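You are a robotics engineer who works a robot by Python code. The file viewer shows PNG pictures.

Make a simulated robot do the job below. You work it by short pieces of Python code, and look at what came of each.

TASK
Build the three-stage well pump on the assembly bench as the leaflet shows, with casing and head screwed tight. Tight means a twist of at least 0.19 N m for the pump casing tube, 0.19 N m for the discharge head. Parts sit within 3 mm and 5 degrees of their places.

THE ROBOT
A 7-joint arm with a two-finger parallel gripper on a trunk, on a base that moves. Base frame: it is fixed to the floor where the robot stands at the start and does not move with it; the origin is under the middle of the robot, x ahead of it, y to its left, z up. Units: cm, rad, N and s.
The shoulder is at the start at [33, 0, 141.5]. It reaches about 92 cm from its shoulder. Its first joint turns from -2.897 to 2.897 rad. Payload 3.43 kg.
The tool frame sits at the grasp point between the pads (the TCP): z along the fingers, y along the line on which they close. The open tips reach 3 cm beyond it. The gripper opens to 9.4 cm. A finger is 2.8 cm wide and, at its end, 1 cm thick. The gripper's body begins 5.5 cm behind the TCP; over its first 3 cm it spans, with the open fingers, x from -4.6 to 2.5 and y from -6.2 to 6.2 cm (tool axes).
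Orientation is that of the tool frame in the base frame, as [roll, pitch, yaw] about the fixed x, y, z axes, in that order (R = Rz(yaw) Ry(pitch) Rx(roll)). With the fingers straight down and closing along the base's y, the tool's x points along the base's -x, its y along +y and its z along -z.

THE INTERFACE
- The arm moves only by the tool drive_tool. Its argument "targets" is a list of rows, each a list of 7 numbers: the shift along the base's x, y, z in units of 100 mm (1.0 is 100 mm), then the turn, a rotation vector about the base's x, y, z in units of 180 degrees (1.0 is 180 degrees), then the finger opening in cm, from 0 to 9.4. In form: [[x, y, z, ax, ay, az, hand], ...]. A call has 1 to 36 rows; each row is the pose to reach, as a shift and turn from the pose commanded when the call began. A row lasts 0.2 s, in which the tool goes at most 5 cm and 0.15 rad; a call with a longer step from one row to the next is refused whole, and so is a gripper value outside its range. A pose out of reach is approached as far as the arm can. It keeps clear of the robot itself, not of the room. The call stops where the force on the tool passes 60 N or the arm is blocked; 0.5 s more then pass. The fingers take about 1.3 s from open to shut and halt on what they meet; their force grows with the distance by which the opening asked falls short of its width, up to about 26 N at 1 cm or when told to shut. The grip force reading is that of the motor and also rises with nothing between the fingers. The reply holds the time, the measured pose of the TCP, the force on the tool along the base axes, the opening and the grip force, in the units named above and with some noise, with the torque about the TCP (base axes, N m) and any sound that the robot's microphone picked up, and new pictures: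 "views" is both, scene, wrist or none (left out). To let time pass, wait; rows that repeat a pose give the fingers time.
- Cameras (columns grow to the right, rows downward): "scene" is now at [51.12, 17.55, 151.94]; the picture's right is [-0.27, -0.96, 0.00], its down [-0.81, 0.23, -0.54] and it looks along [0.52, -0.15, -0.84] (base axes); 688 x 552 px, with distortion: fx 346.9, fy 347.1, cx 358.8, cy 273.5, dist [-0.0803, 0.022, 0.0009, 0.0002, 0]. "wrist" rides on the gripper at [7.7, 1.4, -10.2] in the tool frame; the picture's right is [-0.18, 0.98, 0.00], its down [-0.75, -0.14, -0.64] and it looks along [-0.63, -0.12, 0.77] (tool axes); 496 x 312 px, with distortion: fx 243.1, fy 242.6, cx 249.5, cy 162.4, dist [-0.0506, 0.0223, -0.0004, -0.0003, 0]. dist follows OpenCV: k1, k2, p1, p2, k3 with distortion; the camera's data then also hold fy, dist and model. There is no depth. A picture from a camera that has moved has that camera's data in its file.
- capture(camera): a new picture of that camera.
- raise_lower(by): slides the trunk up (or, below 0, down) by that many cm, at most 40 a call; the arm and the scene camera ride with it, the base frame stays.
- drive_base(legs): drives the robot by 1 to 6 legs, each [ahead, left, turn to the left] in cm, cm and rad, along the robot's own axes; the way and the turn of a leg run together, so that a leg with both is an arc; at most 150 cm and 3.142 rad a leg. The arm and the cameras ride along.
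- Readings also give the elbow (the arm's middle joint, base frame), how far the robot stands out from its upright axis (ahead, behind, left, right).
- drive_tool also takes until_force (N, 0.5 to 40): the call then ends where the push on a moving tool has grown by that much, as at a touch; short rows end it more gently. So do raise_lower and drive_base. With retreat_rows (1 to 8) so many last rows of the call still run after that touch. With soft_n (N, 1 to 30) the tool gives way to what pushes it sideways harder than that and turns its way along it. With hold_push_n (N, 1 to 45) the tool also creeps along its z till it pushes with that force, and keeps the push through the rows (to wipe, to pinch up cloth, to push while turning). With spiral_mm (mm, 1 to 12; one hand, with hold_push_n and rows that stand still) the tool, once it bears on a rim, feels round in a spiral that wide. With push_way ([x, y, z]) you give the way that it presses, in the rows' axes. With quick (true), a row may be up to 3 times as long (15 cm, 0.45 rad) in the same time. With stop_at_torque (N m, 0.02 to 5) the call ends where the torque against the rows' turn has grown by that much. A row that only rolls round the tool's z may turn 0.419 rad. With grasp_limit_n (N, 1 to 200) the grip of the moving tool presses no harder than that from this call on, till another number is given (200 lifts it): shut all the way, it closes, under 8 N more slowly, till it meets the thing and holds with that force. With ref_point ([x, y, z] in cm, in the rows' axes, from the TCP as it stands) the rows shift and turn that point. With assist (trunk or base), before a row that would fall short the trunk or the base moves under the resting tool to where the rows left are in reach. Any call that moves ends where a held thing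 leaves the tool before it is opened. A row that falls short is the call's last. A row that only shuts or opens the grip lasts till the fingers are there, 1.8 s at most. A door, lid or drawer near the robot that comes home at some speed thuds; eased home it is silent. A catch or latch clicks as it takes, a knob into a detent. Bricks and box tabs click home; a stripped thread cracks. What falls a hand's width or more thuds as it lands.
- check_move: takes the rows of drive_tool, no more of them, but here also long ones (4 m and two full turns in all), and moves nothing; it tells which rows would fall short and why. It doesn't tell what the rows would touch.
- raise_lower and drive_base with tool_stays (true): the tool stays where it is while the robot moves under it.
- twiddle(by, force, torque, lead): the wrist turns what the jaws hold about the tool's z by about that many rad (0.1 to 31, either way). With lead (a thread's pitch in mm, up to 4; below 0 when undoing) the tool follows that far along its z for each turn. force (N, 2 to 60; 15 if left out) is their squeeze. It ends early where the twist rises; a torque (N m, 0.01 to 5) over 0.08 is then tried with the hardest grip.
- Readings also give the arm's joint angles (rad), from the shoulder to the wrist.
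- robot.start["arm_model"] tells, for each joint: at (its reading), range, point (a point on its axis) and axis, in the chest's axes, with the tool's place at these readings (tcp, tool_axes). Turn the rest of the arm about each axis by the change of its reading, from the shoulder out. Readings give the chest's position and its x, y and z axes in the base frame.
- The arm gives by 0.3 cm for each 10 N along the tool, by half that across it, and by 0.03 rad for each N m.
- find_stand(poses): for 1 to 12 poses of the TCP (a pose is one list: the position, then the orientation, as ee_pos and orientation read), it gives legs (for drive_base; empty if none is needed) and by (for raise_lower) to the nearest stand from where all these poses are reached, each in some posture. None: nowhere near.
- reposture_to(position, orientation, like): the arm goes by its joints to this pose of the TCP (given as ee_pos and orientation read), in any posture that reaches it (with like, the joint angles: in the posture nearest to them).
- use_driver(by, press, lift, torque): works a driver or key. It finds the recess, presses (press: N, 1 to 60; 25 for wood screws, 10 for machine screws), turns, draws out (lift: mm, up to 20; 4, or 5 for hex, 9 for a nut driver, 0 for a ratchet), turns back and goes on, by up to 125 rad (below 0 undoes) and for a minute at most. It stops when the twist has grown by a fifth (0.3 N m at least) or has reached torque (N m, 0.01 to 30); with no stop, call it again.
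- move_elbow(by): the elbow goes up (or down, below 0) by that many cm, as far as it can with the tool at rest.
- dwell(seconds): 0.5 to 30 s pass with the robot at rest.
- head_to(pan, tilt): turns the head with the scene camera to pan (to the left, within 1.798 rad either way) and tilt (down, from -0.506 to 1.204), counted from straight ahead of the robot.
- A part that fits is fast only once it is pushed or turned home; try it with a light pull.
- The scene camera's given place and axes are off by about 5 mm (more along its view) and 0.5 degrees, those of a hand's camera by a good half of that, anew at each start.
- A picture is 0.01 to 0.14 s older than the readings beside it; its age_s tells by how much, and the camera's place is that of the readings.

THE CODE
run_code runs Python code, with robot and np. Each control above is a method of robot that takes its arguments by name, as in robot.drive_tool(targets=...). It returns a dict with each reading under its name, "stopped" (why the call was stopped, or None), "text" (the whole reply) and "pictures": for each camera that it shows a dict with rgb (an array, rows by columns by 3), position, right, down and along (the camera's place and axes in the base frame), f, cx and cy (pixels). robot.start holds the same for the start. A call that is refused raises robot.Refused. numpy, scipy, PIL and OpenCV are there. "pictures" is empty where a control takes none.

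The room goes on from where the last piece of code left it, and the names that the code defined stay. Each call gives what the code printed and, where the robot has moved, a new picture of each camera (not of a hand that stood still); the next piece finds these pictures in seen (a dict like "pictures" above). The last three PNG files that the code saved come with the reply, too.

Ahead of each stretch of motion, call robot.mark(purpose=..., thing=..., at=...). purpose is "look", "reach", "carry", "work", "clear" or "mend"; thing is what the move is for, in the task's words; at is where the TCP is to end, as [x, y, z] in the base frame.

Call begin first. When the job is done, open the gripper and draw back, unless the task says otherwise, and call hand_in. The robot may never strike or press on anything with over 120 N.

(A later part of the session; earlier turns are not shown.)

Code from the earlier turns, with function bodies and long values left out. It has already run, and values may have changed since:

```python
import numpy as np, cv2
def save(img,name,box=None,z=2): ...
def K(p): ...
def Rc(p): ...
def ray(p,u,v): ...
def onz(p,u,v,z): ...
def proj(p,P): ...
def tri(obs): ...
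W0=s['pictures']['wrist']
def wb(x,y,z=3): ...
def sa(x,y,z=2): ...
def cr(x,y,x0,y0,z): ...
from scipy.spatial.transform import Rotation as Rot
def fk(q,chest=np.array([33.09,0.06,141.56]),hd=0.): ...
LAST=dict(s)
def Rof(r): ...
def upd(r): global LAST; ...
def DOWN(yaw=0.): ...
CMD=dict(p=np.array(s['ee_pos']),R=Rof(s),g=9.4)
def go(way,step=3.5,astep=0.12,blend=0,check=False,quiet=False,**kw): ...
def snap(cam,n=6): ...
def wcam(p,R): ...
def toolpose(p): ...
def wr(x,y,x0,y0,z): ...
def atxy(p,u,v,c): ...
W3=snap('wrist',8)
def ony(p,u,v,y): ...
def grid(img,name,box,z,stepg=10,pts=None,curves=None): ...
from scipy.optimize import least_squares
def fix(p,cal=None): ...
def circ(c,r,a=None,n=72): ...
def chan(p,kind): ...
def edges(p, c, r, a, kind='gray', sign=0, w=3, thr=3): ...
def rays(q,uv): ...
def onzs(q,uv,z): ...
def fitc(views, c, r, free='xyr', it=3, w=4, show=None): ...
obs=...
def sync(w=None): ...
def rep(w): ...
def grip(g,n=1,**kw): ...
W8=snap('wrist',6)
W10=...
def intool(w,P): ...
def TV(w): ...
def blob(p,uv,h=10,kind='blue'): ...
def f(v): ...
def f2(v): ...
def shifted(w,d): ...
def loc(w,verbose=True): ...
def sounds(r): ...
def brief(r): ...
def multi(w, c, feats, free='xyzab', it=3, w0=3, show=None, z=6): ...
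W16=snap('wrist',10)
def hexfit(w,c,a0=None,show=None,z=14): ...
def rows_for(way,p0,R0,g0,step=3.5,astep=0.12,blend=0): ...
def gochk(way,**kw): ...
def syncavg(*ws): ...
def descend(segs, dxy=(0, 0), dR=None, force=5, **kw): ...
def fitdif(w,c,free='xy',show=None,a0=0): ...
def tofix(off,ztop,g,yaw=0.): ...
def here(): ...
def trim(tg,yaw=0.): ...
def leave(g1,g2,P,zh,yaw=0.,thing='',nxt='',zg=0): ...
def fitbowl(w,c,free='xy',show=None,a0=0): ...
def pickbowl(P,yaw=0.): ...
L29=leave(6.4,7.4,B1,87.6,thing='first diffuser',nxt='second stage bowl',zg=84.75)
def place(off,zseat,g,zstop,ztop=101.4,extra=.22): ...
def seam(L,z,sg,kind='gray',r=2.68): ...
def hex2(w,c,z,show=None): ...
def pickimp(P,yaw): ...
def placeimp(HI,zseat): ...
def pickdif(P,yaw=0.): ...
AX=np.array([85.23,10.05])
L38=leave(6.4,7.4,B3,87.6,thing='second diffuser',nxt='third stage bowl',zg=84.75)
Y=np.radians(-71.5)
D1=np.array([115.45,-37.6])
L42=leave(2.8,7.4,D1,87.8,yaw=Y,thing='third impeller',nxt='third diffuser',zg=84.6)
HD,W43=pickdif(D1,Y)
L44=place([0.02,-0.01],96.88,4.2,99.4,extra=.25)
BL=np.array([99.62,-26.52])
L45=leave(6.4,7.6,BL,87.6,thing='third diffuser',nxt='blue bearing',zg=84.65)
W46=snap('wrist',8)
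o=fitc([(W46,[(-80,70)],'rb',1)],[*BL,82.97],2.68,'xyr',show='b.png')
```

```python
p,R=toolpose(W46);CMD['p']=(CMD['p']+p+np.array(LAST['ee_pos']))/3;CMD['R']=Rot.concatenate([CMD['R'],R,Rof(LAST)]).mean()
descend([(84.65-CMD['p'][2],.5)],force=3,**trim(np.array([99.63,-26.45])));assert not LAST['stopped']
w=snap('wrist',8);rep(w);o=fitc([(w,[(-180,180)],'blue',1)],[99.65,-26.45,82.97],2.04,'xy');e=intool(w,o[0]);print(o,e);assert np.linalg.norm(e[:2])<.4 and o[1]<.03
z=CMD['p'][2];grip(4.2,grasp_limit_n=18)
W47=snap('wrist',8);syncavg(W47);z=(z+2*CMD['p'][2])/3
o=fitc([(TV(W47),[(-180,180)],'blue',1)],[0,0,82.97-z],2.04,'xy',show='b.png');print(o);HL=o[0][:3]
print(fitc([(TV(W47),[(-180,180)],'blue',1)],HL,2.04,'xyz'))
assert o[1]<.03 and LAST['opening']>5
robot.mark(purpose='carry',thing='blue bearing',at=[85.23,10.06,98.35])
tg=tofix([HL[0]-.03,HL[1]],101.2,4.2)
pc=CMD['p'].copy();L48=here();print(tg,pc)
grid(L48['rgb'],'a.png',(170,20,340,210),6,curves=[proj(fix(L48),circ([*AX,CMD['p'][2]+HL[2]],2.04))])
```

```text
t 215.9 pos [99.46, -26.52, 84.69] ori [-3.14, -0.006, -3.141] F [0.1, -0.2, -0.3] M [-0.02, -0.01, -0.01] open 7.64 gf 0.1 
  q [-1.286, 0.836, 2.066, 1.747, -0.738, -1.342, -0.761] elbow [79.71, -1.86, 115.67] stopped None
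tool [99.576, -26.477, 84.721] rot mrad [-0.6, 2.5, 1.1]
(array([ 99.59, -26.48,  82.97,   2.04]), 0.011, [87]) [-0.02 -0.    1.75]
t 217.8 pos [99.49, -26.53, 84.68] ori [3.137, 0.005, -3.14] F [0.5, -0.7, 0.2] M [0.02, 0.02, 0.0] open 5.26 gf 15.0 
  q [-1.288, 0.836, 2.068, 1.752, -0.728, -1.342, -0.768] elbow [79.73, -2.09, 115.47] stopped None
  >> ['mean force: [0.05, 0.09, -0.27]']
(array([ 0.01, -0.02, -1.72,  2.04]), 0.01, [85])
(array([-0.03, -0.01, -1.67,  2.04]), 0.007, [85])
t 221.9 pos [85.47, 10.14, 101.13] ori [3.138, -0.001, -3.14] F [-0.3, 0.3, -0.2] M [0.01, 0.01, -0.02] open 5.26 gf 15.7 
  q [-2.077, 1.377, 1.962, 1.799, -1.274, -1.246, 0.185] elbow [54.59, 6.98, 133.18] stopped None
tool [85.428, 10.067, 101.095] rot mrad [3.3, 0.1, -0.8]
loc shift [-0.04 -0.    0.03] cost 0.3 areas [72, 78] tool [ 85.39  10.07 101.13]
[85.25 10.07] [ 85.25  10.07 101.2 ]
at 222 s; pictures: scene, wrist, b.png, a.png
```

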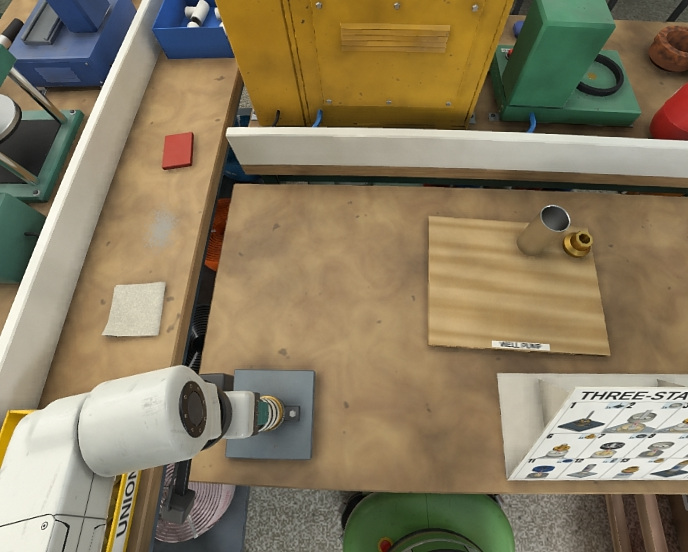

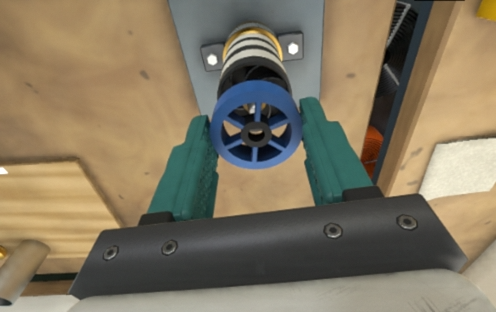

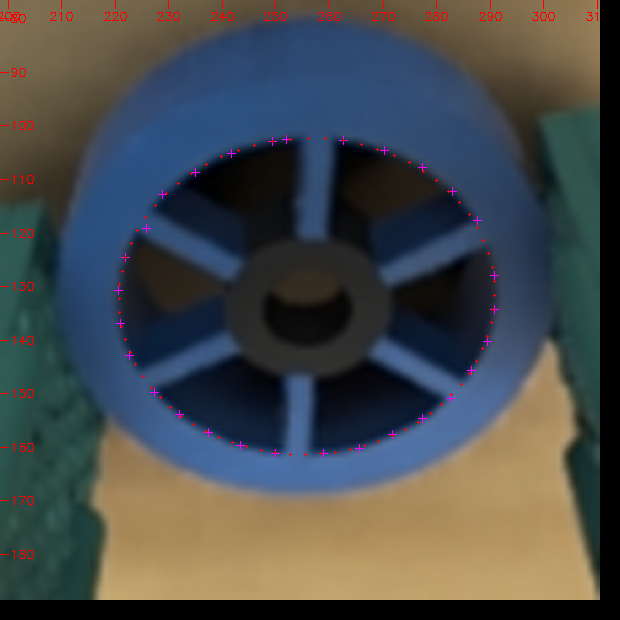

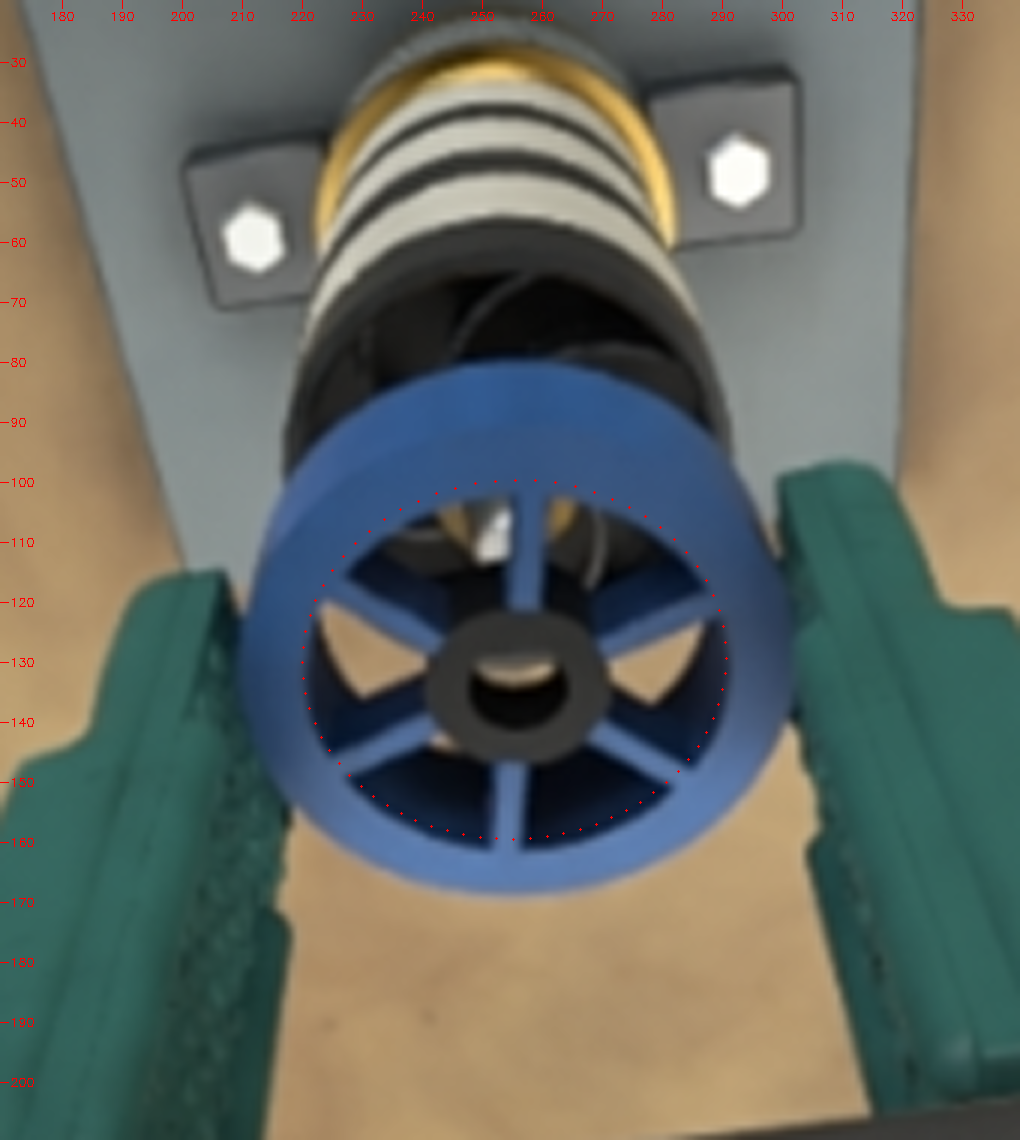

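```python
descend([(98.05-CMD['p'][2],.2)],(-.1,0),dR=(DOWN(0)*CMD['R'].inv()).as_rotvec(),force=5)
L49=here()
grid(L49['rgb'],'a.png',(170,20,340,210),6,curves=[proj(fix(L49),circ([*AX,96.66],2.04))])
```

```text
t 225.6 pos [85.23, 10.12, 98.24] ori [-3.136, 0.001, 3.134] F [3.0, -0.3, 1.4] M [0.05, -0.08, -0.01] open 5.26 gf 15.7 
  q [-2.068, 1.342, 2.004, 1.751, -1.251, -1.203, 0.213] elbow [54.89, 6.79, 131.68] stopped None
tool [85.288, 10.103, 98.185] rot mrad [-3.3, -1.3, -10.9]
loc shift [-0.03 -0.08  0.03] cost 0.6 areas [82, 89] tool [85.26 10.03 98.21]
at 226 s; pictures: scene, wrist, a.png
```

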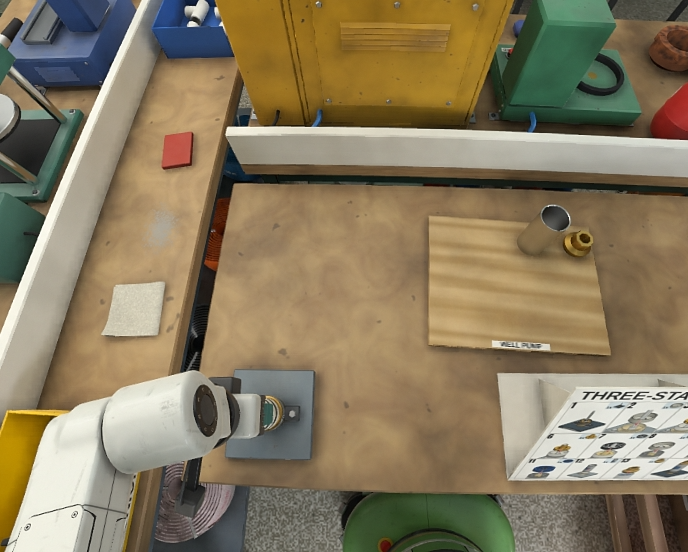

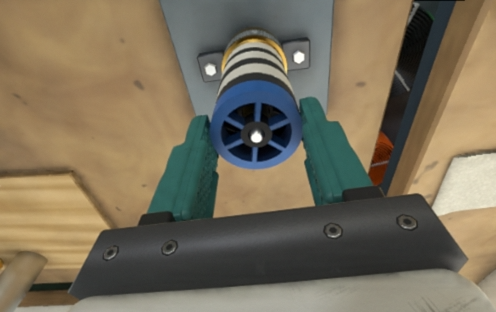

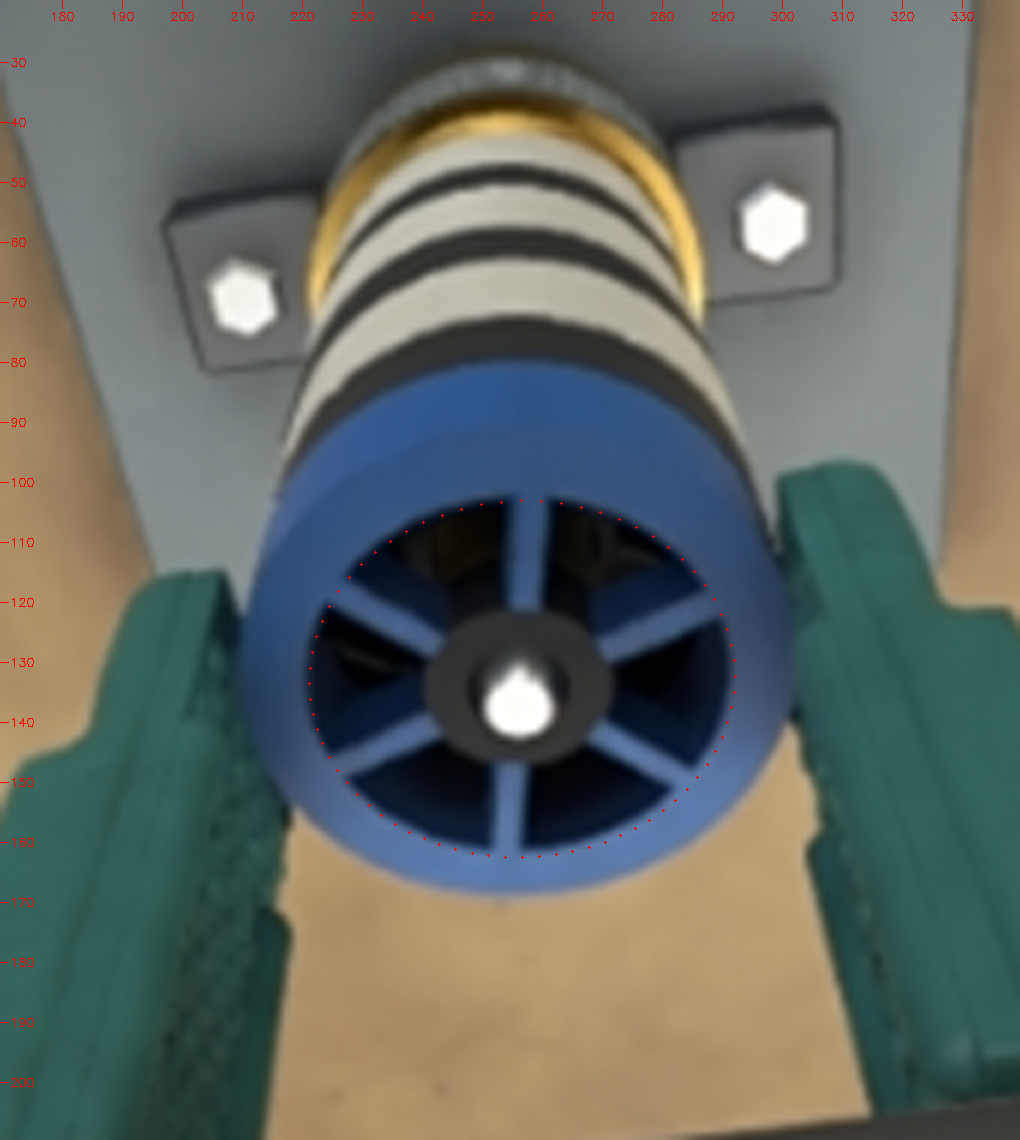

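```python
robot.mark(purpose='clear',thing='blue bearing',at=[85.3,10.05,102])
grip(6.4)
L50=loc(snap('wrist',8))
print(seam(L50,89.5,-1),seam(L50,91.1,1),seam(L50,92.2,-1),seam(L50,93.8,1),seam(L50,95.05,-1,'blue'))
ob=multi(L50,[*AX,96.55],[(0,2.04,[(-180,180)],'blue',1),(0,2.69,[(-80,70)],'rb',1),(-1.49,2.69,[(120,225)],'blue',-1)],'xyzab',show='a.png');print(ob)
assert ob[0][2]<96.8 and max(np.abs(ob[1]))<2.5
TU=np.array([118.7,-47.3])
robot.mark(purpose='reach',thing='pump casing tube',at=[*TU,91.8])
p=CMD['p'];R=CMD['R']
gochk([(p+[0,0,1],R,6.4),(p+[.3,0,3.5],R,8.4),([92,2,104],DOWN(0),8.4),([114,-38,103],DOWN(0),8.4),([*TU,100.5],DOWN(0),8.4),([*TU,97.3],DOWN(0),8.4)],blend=.8)
W51=snap('wrist',10);rep(W51)
grid(W51['rgb'],'b.png',(185,20,325,170),7)
```

```text
t 226.8 pos [85.16, 10.13, 98.01] ori [-3.14, -0.002, 3.139] F [-0.1, -1.0, -0.3] M [0.01, 0.0, 0.01] open 6.38 gf 0.0 
  q [-2.07, 1.342, 2.005, 1.749, -1.248, -1.203, 0.209] elbow [55.2, 6.99, 131.84] stopped None
  >> ['mean force: [0.79, -0.05, 1.26]']
loc shift [-0.12 -0.02  0.02] cost 0.9 areas [81, 88] tool [85.11 10.06 98.11]
(np.float64(89.25), 0.027, [24]) (np.float64(90.87), 0.025, [24]) (np.float64(92.07), 0.007, [24]) (np.float64(93.84), 0.007, [24]) (np.float64(95.06), 0.024, [24])
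([85.24, 9.99, 96.51], [0.2, -0.2], 0.007, [86, 38, 27])
t 232.4 pos [118.56, -47.32, 97.15] ori [3.139, -0.005, -3.136] F [0.2, 0.2, -0.4] M [0.0, -0.01, -0.01] open 8.38 gf 0.0 
  q [-0.312, 1.052, 1.497, 1.197, -1.065, -1.452, -0.904] elbow [100.74, -19.87, 123.35] stopped None
tool [118.661, -47.359, 97.264] rot mrad [-2.2, 2.5, 4.4]
at 232 s; pictures: scene, wrist, a.png, b.png
```

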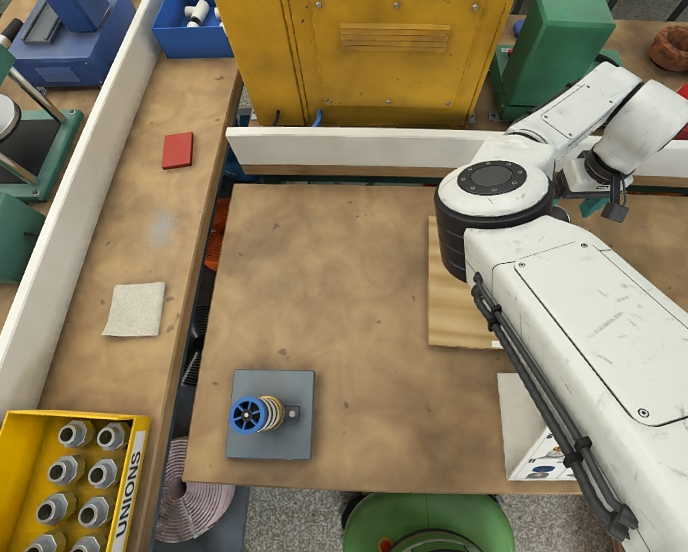

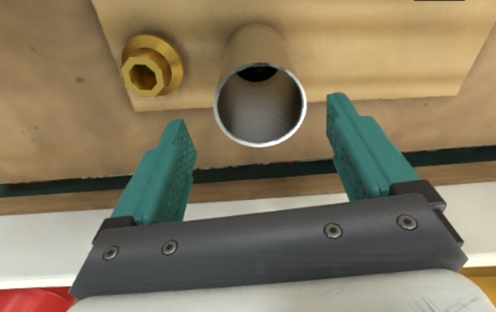

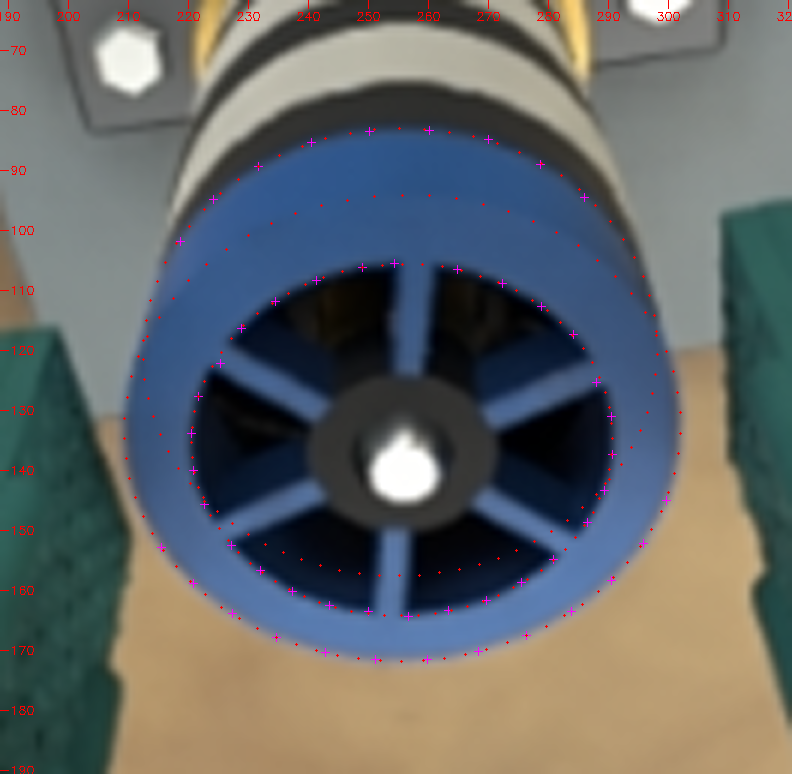

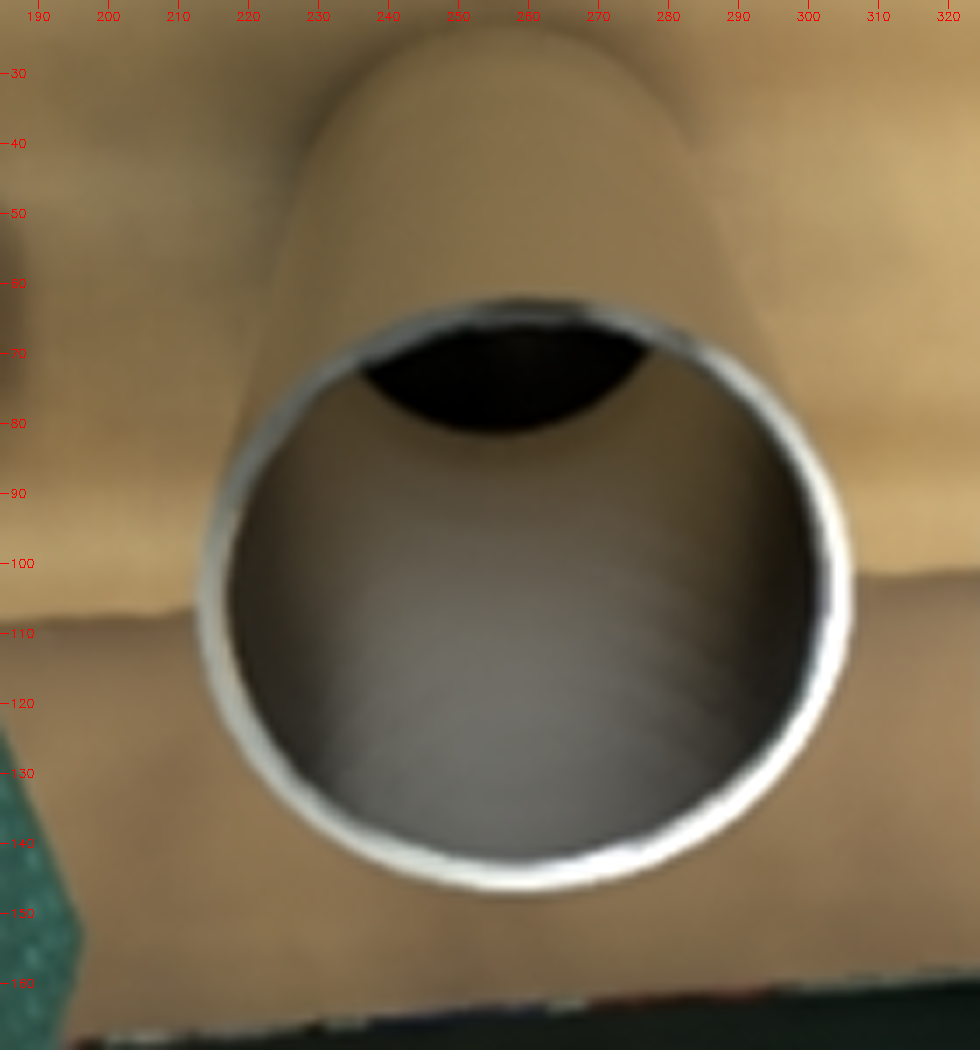

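```python
ti=fitc([(W51,[(-130,120)],'gray',1)],[118.6,-47.1,92.9],2.8,'xyr',w=5,it=4);print(ti)
to=fitc([(W51,[(-100,110)],'blue',-1)],ti[0][:3],3.07,'xyr');print(to)
print('multi-view',fitc([(W51,[(-130,120)],'gray',1),(W3,[(-180,180)],'gray',1)],ti[0][:3],ti[0][3],'xyzr',w=3,it=4,show='a.png'))
print('bottom inner',fitc([(W51,[(-50,35)],'gray',1)],[*ti[0][:2],81.25],2.8,'xy',w=4,it=4,show='b.png'))
print('bottom outer',fitc([(W51,[(110,245)],'gray',-1)],[*ti[0][:2],81.25],3.05,'xy',w=3,it=4))
grid(W51['rgb'],'c.png',(110,25,195,105),12)
```

```text
(array([118.38, -47.02,  92.9 ,   2.82]), 0.014, [63])
(array([118.46, -47.06,  92.9 ,   3.08]), 0.008, [53])
multi-view (array([118.35, -47.03,  93.03,   2.76]), 0.032, [63, 90])
bottom inner (array([118.32, -47.07,  81.25,   2.8 ]), 0.01, [22])
bottom outer (array([118.42, -47.05,  81.25,   3.05]), 0.008, [31])
at 232 s; pictures: a.png, b.png, c.png
```

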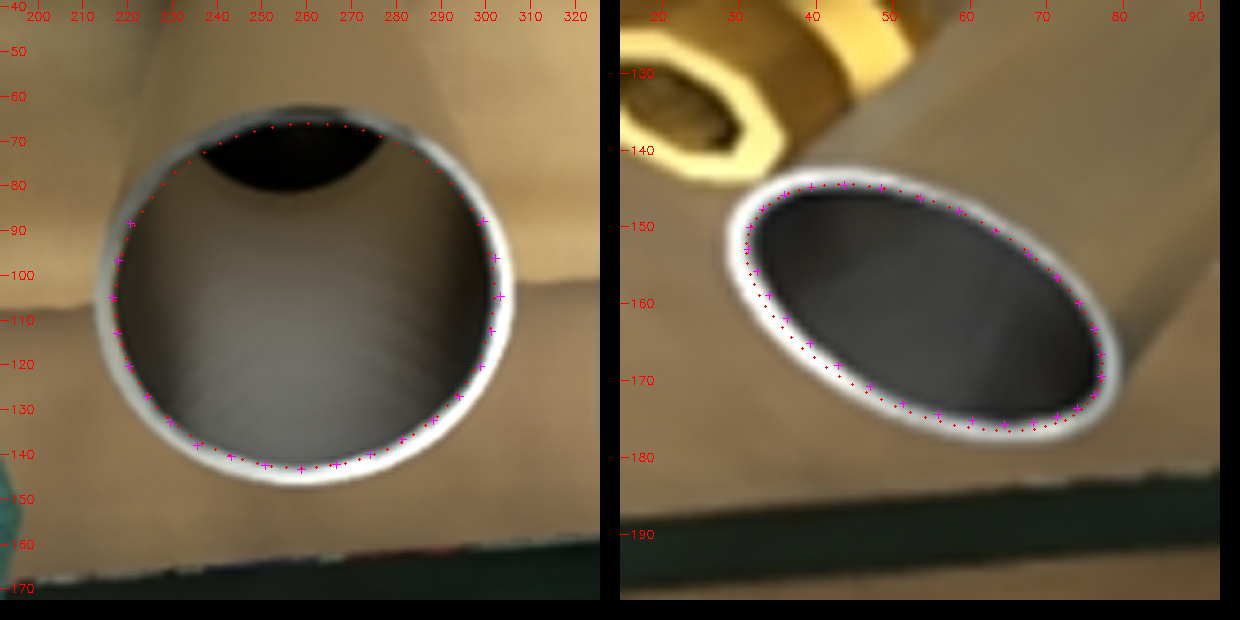

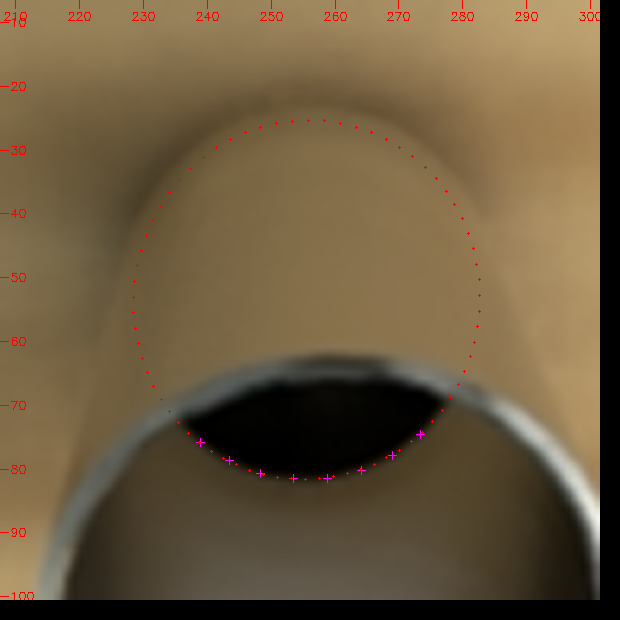

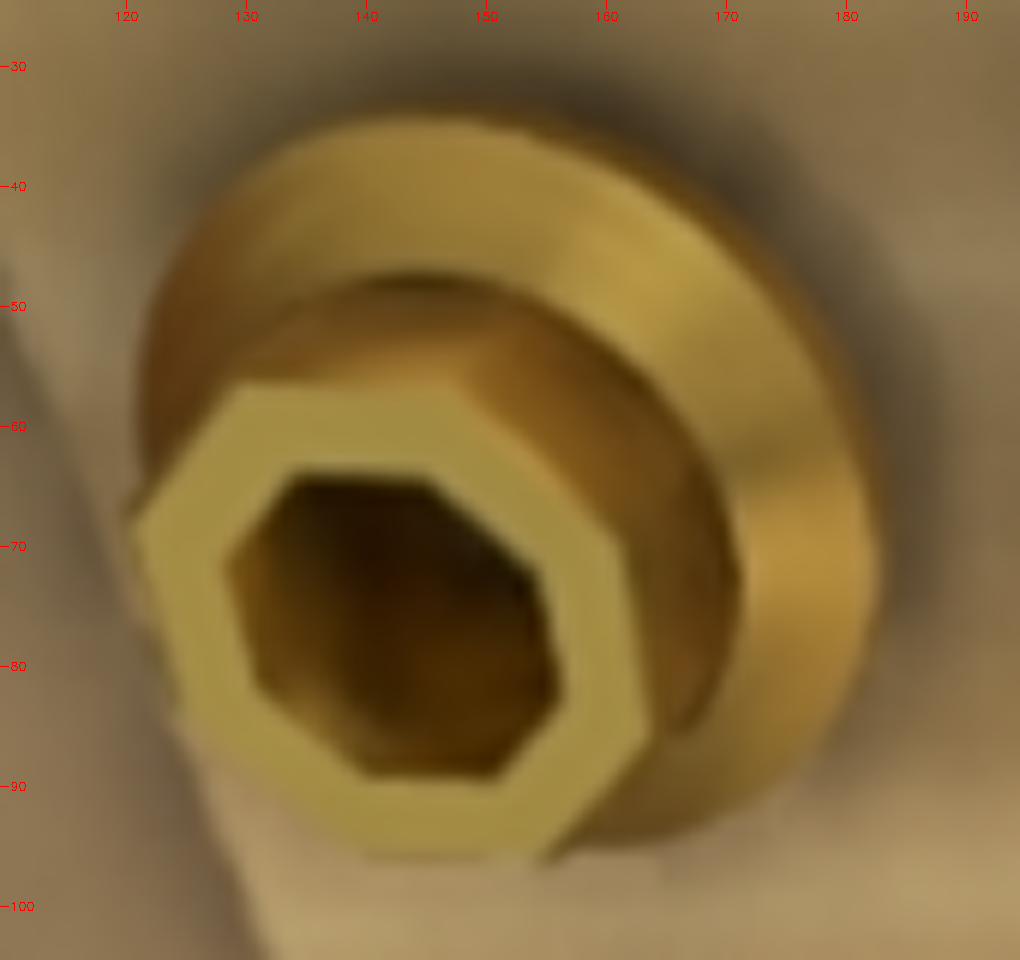

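```python
obs2=obs+[(2.41,1,-1,230.3,110.2),(2.41,1,1,273.8,102.9),(3.4,1,-1,222.0,111.7),(3.4,1,1,282.7,101.3),(1.59,1,-1,237.5,108.6),(1.59,1,1,266.9,103.9),(5.24,1,-1,207.2,114.2),(5.24,1,1,298.7,99.0)]
TCF=fix(TV(W0))
def f(v):
    x0,y0,zt,xw,e=v
    return np.concatenate([proj(TCF,[x0-sx*xw,y0+sy*(g/2+e),-zt])[0]-[u,w] for g,sx,sy,u,w in obs2])
so=least_squares(f,[0,0,3,1.4,0]);print(so.x.round(3).tolist(),so.fun)
vs=[(129,56.2),(147.3,56.7),(161.3,69.6),(163.7,85.5),(154.7,96),(139.5,95.7),(120.2,68.6)];vi=[(133.7,64),(145.2,64.4),(154.3,72.4),(156.3,82.6),(150.7,89.8),(140.3,89.3),(131,81.8),(128.2,71.7)]
for z in(85.4,85.7,86):
    P=onzs(fix(W51),vi,z);c=P.mean(0);d=P-c;Q=onzs(fix(W51),vs,z)-c
    print(c,np.linalg.norm(d,axis=1).mean(),np.degrees(np.angle(np.exp(8j*np.arctan2(d[:,1],d[:,0])).mean())/8),np.linalg.norm(Q,axis=1),np.degrees(np.angle(np.exp(8j*np.arctan2(Q[:,1],Q[:,0])).mean())/8))
uv=proj(fix(W51),c)[0]
print(tri([(fix(W51),*uv),(fix(W3),*wb(1421,531)),(fix(W46),33,288)]),tri([(fix(W51),*uv),(fix(W3),*wb(1421,531))]))
```

```text
[0.036, 0.003, 2.696, 1.353, 0.081] [-0.19  0.22  0.13  0.11 -0.09  0.03  0.06 -0.08  0.1   0.24 -0.05 -0.04  0.09 -0.07  0.11 -0.06  0.14 -0.16  0.24 -0.15 -0.18  0.01 -0.27  0.37
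 -0.01  0.03  0.04 -0.05 -0.1  -0.37]
[117.13 -57.54  85.4 ] 1.2909114359336182 9.903442608220493 [2.01 2.05 2.03 1.98 1.99 1.99 2.  ] 9.822750039013696
[117.05 -57.39  85.7 ] 1.2733726845780462 9.903442608220393 [1.98 2.02 2.   1.95 1.96 1.96 1.98] 9.82275003901376
[116.96 -57.24  86.  ] 1.255833933222472 9.90344260822041 [1.96 1.99 1.98 1.92 1.93 1.93 1.95] 9.82275003901375
(array([117.18, -57.5 ,  85.36]), [0.07, 0.04, 0.09]) (array([117.18, -57.62,  85.25]), [0.0, 0.0])
at 232 s; pictures: none, as the robot has not moved
```

```python
FT=[(0,2.8,[(-35,25)],'gray',1),(0,3.06,[(-35,25)],'blue',-1),(0,3.06,[(100,150),(200,250)],'blue',-1),(0,2.8,[(100,150),(200,250)],'gray',1)]
p,R=toolpose(W51);CMD['p']=p*.75+CMD['p']*.25;CMD['R']=Rot.concatenate([CMD['R'],R,Rof(LAST)]).mean()
robot.mark(purpose='reach',thing='pump casing tube',at=[118.31,-47.05,92.0])
descend([(92.0-CMD['p'][2],.5)],force=3,**trim(np.array([118.33,-47.05])));assert not LAST['stopped']
W52=snap('wrist',10);rep(W52)
o=multi(W52,[118.37,-47.05,93.0],FT,'xy',w0=3,show='a.png');print(o,intool(W52,o[0]))
o=multi(W52,o[0],FT,'xyz',w0=2);print(o,intool(W52,o[0]))
b=fitc([(W52,[(110,245)],'gray',-1)],[*o[0][:2],81.25],3.05,'xy',w=3,it=4);print(b,intool(W52,b[0]))
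```

```text
t 235.0 pos [118.28, -47.0, 91.9] ori [3.139, -0.005, -3.136] F [-1.0, 0.0, 0.4] M [0.02, 0.01, 0.02] open 8.38 gf 0.0 
  q [-0.291, 0.991, 1.525, 1.093, -1.031, -1.354, -0.857] elbow [100.18, -21.14, 121.9] stopped None
tool [118.28, -47.052, 92.013] rot mrad [-1.2, 2.5, 3.9]
([118.46, -47.06, 93.0], [0.0, 0.0], 0.015, [10, 15, 12, 6]) [-0.18 -0.01 -0.99]
([118.35, -47.06, 93.09], [0.0, 0.0], 0.017, [11, 15, 15, 13]) [-0.07 -0.01 -1.08]
(array([118.39, -47.06,  81.25,   3.05]), 0.01, [31]) [-0.14  0.01 10.76]
at 235 s; pictures: scene, wrist, a.png
```

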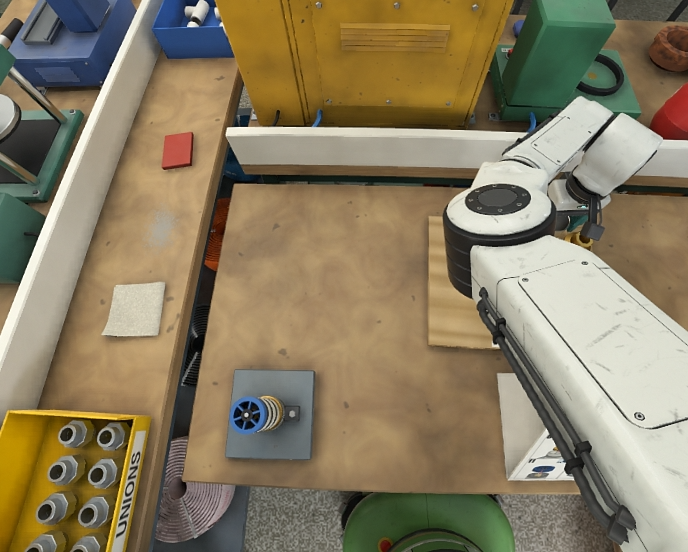

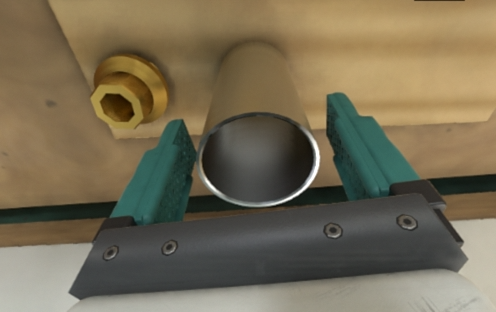

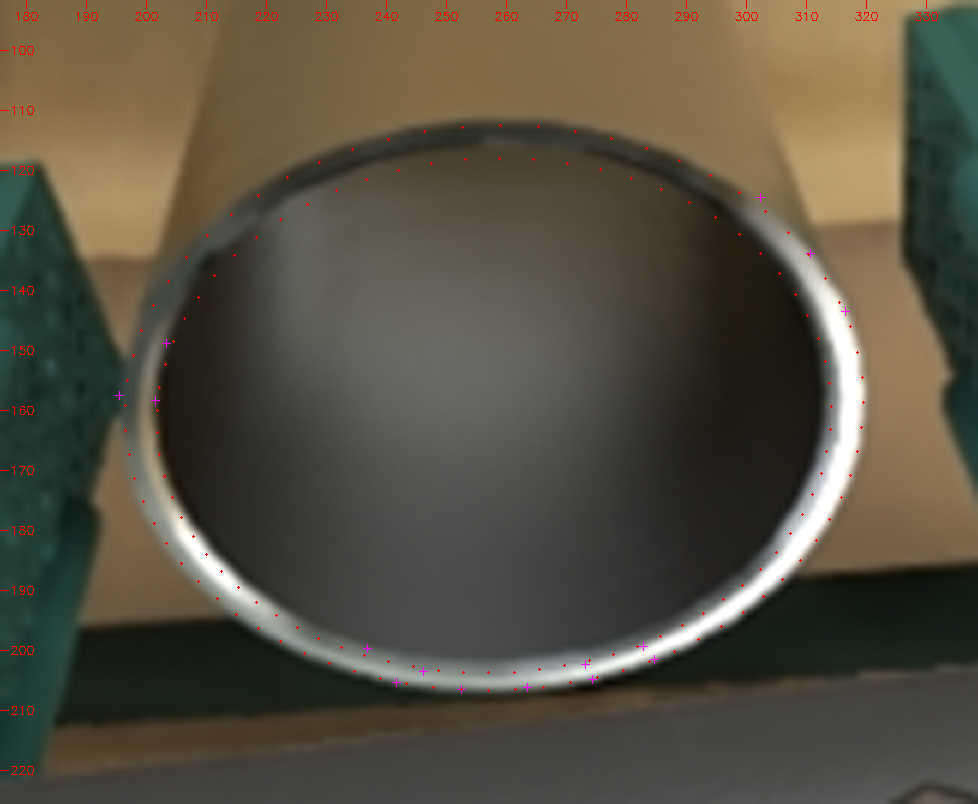

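```python
grip(4.5,grasp_limit_n=200)
W53=snap('wrist',8);syncavg(W52,W53)
o=multi(TV(W53),[0.07,0,1.08],FT,'xyz',w0=3);print(o)
b=fitc([(TV(W53),[(110,245)],'gray',-1)],[0.1,0,-10.75],3.05,'xy',w=3,it=4);print(b)
assert 5.6<LAST['opening']<6.5
robot.mark(purpose='carry',thing='pump casing tube',at=[85.15,10.05,97.3])
p=CMD['p'];tg=np.array([85.15,10.05])
gochk([(p+[0,0,5],CMD['R'],4.5),([104,-20,108.5],DOWN(0),4.5),([87.5,6.5,110],DOWN(0),4.5),([*tg,108.5],DOWN(0),4.5)],blend=1,step=3)
pc=CMD['p'].copy();L54=here()
grid(L54['rgb'],'a.png',(190,0,320,130),9)
print(multi(TV(L54),[0.07,0,1.08],FT,'xyz',w0=3,show='b.png'))
```

```text
t 236.2 pos [118.32, -46.98, 91.92] ori [3.14, -0.005, -3.136] F [-0.1, -0.1, 0.5] M [-0.03, 0.03, -0.04] open 6.05 gf 25.5 
  q [-0.291, 0.991, 1.524, 1.093, -1.031, -1.354, -0.857] elbow [100.18, -21.14, 121.9] stopped None
  >> ['mean force: [-0.07, 0.05, -0.36]']
([0.04, -0.04, 1.05], [0.0, 0.0], 0.016, [13, 15, 9, 14])
(array([  0.09,  -0.  , -10.75,   3.05]), 0.015, [28])
t 242.7 pos [85.11, 10.09, 108.58] ori [3.136, -0.001, 3.139] F [-0.3, -0.4, -4.0] M [0.01, 0.0, 0.01] open 6.04 gf 26.4 
  q [-2.128, 1.419, 1.799, 1.902, -1.342, -1.407, 0.19] elbow [52.96, 6.8, 135.45] stopped None
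tool [85.182, 10.168, 108.564] rot mrad [6.3, 1.0, -6.0]
loc shift [-0.01 -0.05 -0.02] cost 0.4 areas [49, 50] tool [ 85.17  10.12 108.55]
([0.04, -0.04, 1.06], [0.0, 0.0], 0.017, [15, 15, 6, 16])
at 243 s; pictures: scene, wrist, a.png, b.png
```

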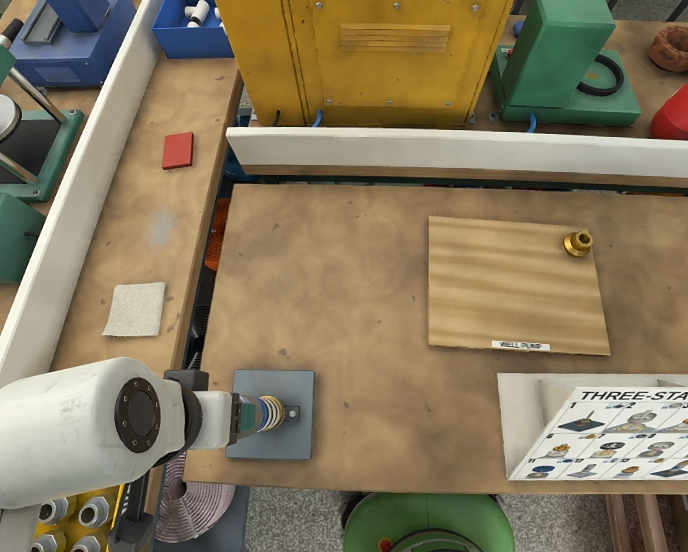

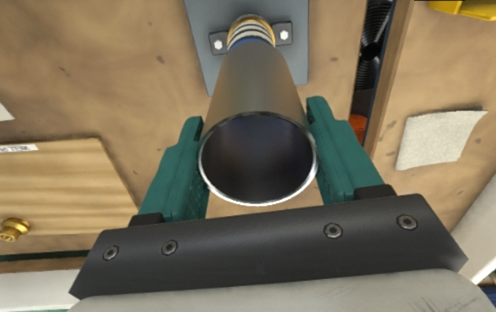

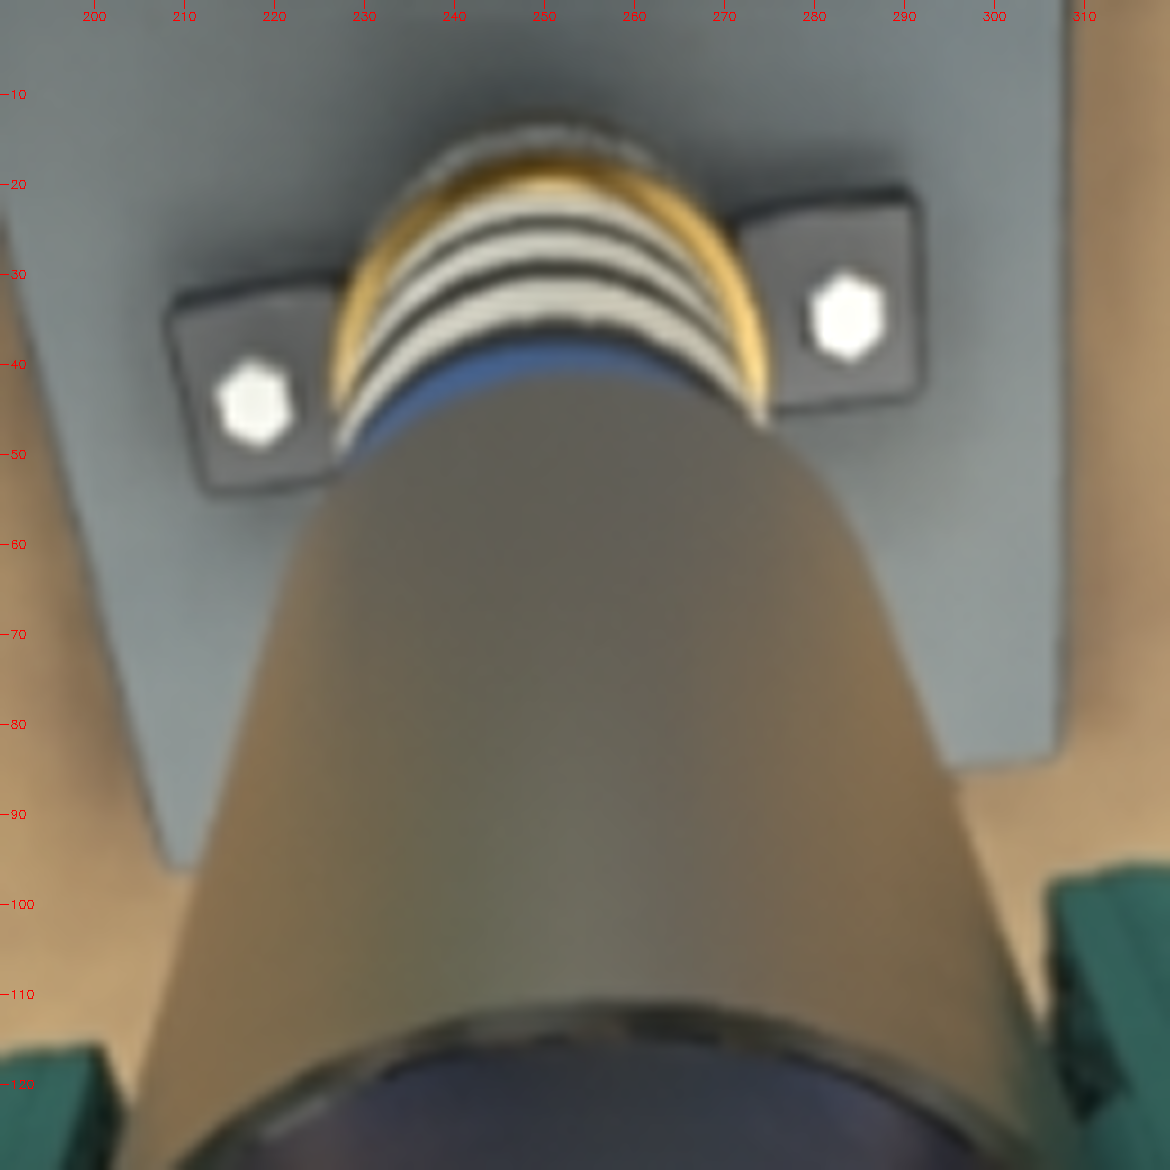

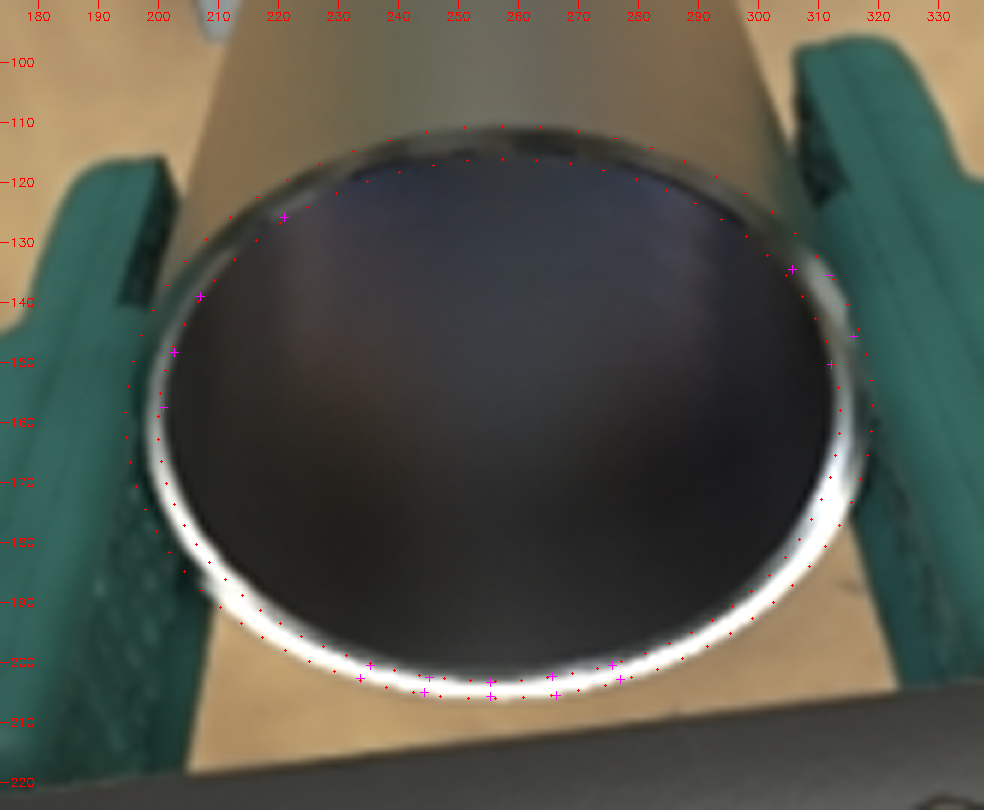

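```python
def tubebot(L,show=None):
    p,R=toolpose(L);c=p+R.apply([-.08,0,10.75])
    return fitc([(L,[(108,135),(150,240)],'blue',1)],c,3.05,'xy',w=1.5,it=4,show=show)
print(tubebot(L54,'a.png'))
p,R=toolpose(L54);print(p+R.apply([-.08,0,10.75]))
print('seam',fitc([(L54,[(125,225)],'gray',1)],[*AX,93.87],2.68,'xy',w=1.5),fitc([(L54,[(125,225)],'gray',-1)],[*AX,92.13],2.68,'xy',w=1.5))
print('seam L50',fitc([(L50,[(125,225)],'gray',1)],[*AX,93.87],2.68,'xy',w=1.5),fitc([(L50,[(125,225)],'gray',-1)],[*AX,92.13],2.68,'xy',w=1.5))
```

```text
(array([85.24, 10.18, 97.8 ,  3.05]), 0.009, [27])
[85.24 10.19 97.8 ]
seam (array([85.21, 10.03, 93.87,  2.68]), 0.009, [25]) (array([85.2 , 10.04, 92.13,  2.68]), 0.01, [25])
seam L50 (array([85.22, 10.04, 93.87,  2.68]), 0.006, [25]) (array([85.21, 10.04, 92.13,  2.68]), 0.008, [25])
at 243 s; pictures: a.png
```

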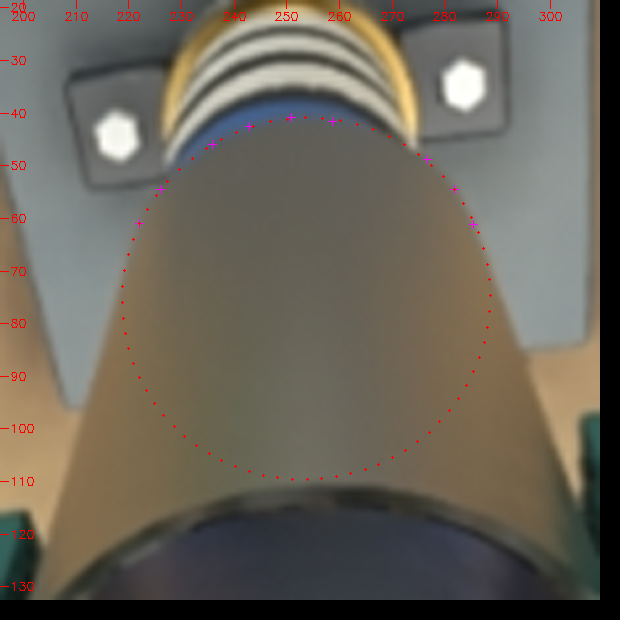

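```python
descend([(-.95,.3)],(0.0,-.08),dR=(DOWN(0)*CMD['R'].inv()).as_rotvec(),force=3)
L55=here();print(tubebot(L55,'a.png'));p,R=toolpose(L55);print(p+R.apply([-.08,0,10.75]))
print('seam',fitc([(L55,[(125,225)],'gray',1)],[*AX,93.87],2.68,'xy',w=1.5),fitc([(L55,[(125,225)],'gray',-1)],[*AX,92.13],2.68,'xy',w=1.5))
```

```text
t 243.8 pos [85.1, 10.07, 107.52] ori [-3.138, -0.002, -3.137] F [0.2, 0.3, -3.5] M [0.01, -0.01, 0.02] open 6.04 gf 25.7 
  q [-2.126, 1.4, 1.813, 1.888, -1.332, -1.4, 0.188] elbow [52.89, 6.54, 134.8] stopped None
tool [85.149, 10.036, 107.542] rot mrad [-6.7, -0.3, 4.5]
loc shift [ 0.01  0.01 -0.  ] cost 0.0 areas [51, 54] tool [ 85.16  10.04 107.54]
(array([85.27,  9.95, 96.79,  3.05]), 0.032, [21])
[85.25  9.97 96.79]
seam (array([85.2 , 10.06, 93.87,  2.68]), 0.009, [25]) (array([85.19, 10.07, 92.13,  2.68]), 0.007, [25])
at 244 s; pictures: scene, wrist, a.png
```

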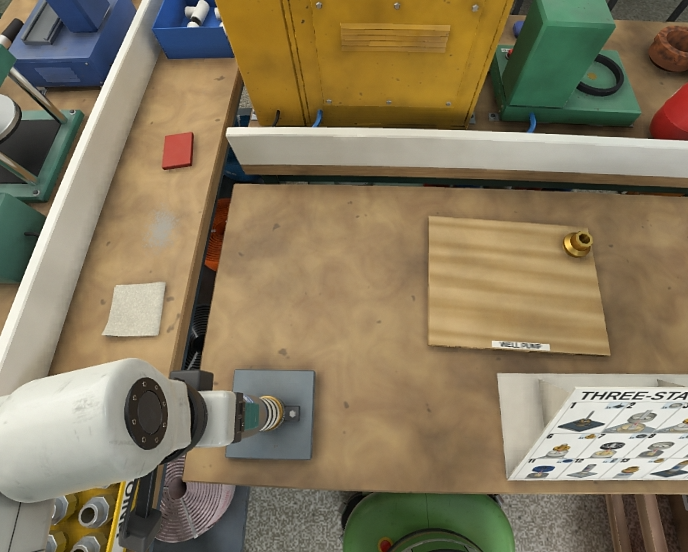

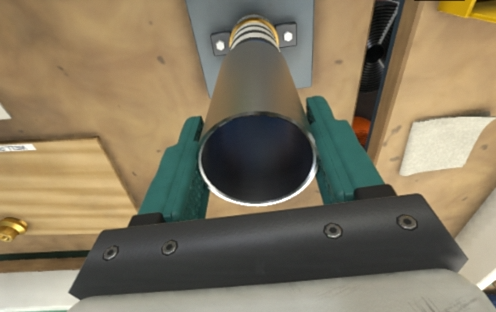

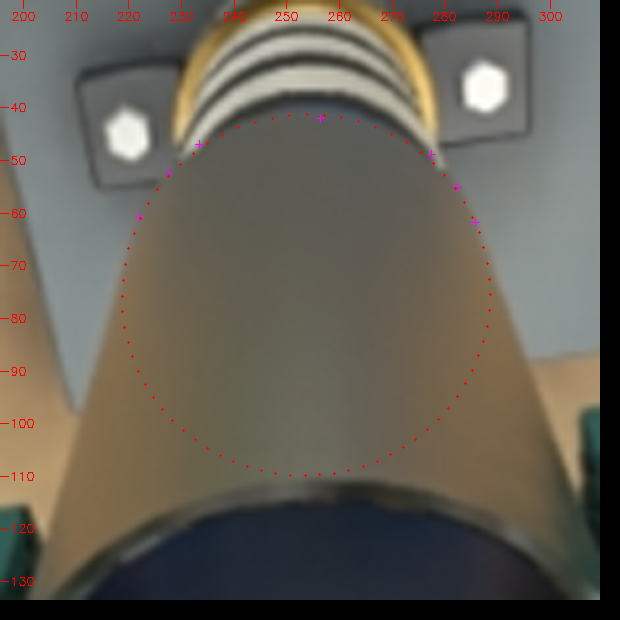

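```python
z=CMD['p'][2]
descend([(-1.0,.14),(98.2-z,.42),(97.2-z,.17)],(0.0,.05),force=6)
L56=here();p,R=toolpose(L56);print(p+R.apply([-.08,0,10.75]))
print(multi(TV(L56),[0.07,0,1.08],FT,'xyz',w0=3))
grid(L56['rgb'],'a.png',(170,10,340,220),5)
```

```text
t 251.0 pos [85.23, 10.03, 97.2] ori [-3.138, 0.0, -3.137] F [2.0, -1.2, -2.2] M [-0.01, -0.07, -0.02] open 6.04 gf 25.7 
  q [-2.108, 1.253, 1.95, 1.737, -1.182, -1.272, 0.244] elbow [54.33, 5.52, 128.62] stopped None
tool [85.127, 10.127, 97.248] rot mrad [-6.2, -1.2, 3.9]
loc shift [-0.02  0.    0.03] cost 0.1 areas [87, 94] tool [85.11 10.13 97.27]
[85.2  10.06 86.52]
([0.07, -0.04, 1.08], [0.0, 0.0], 0.012, [15, 15, 5, 16])
at 251 s; pictures: scene, wrist, a.png
```

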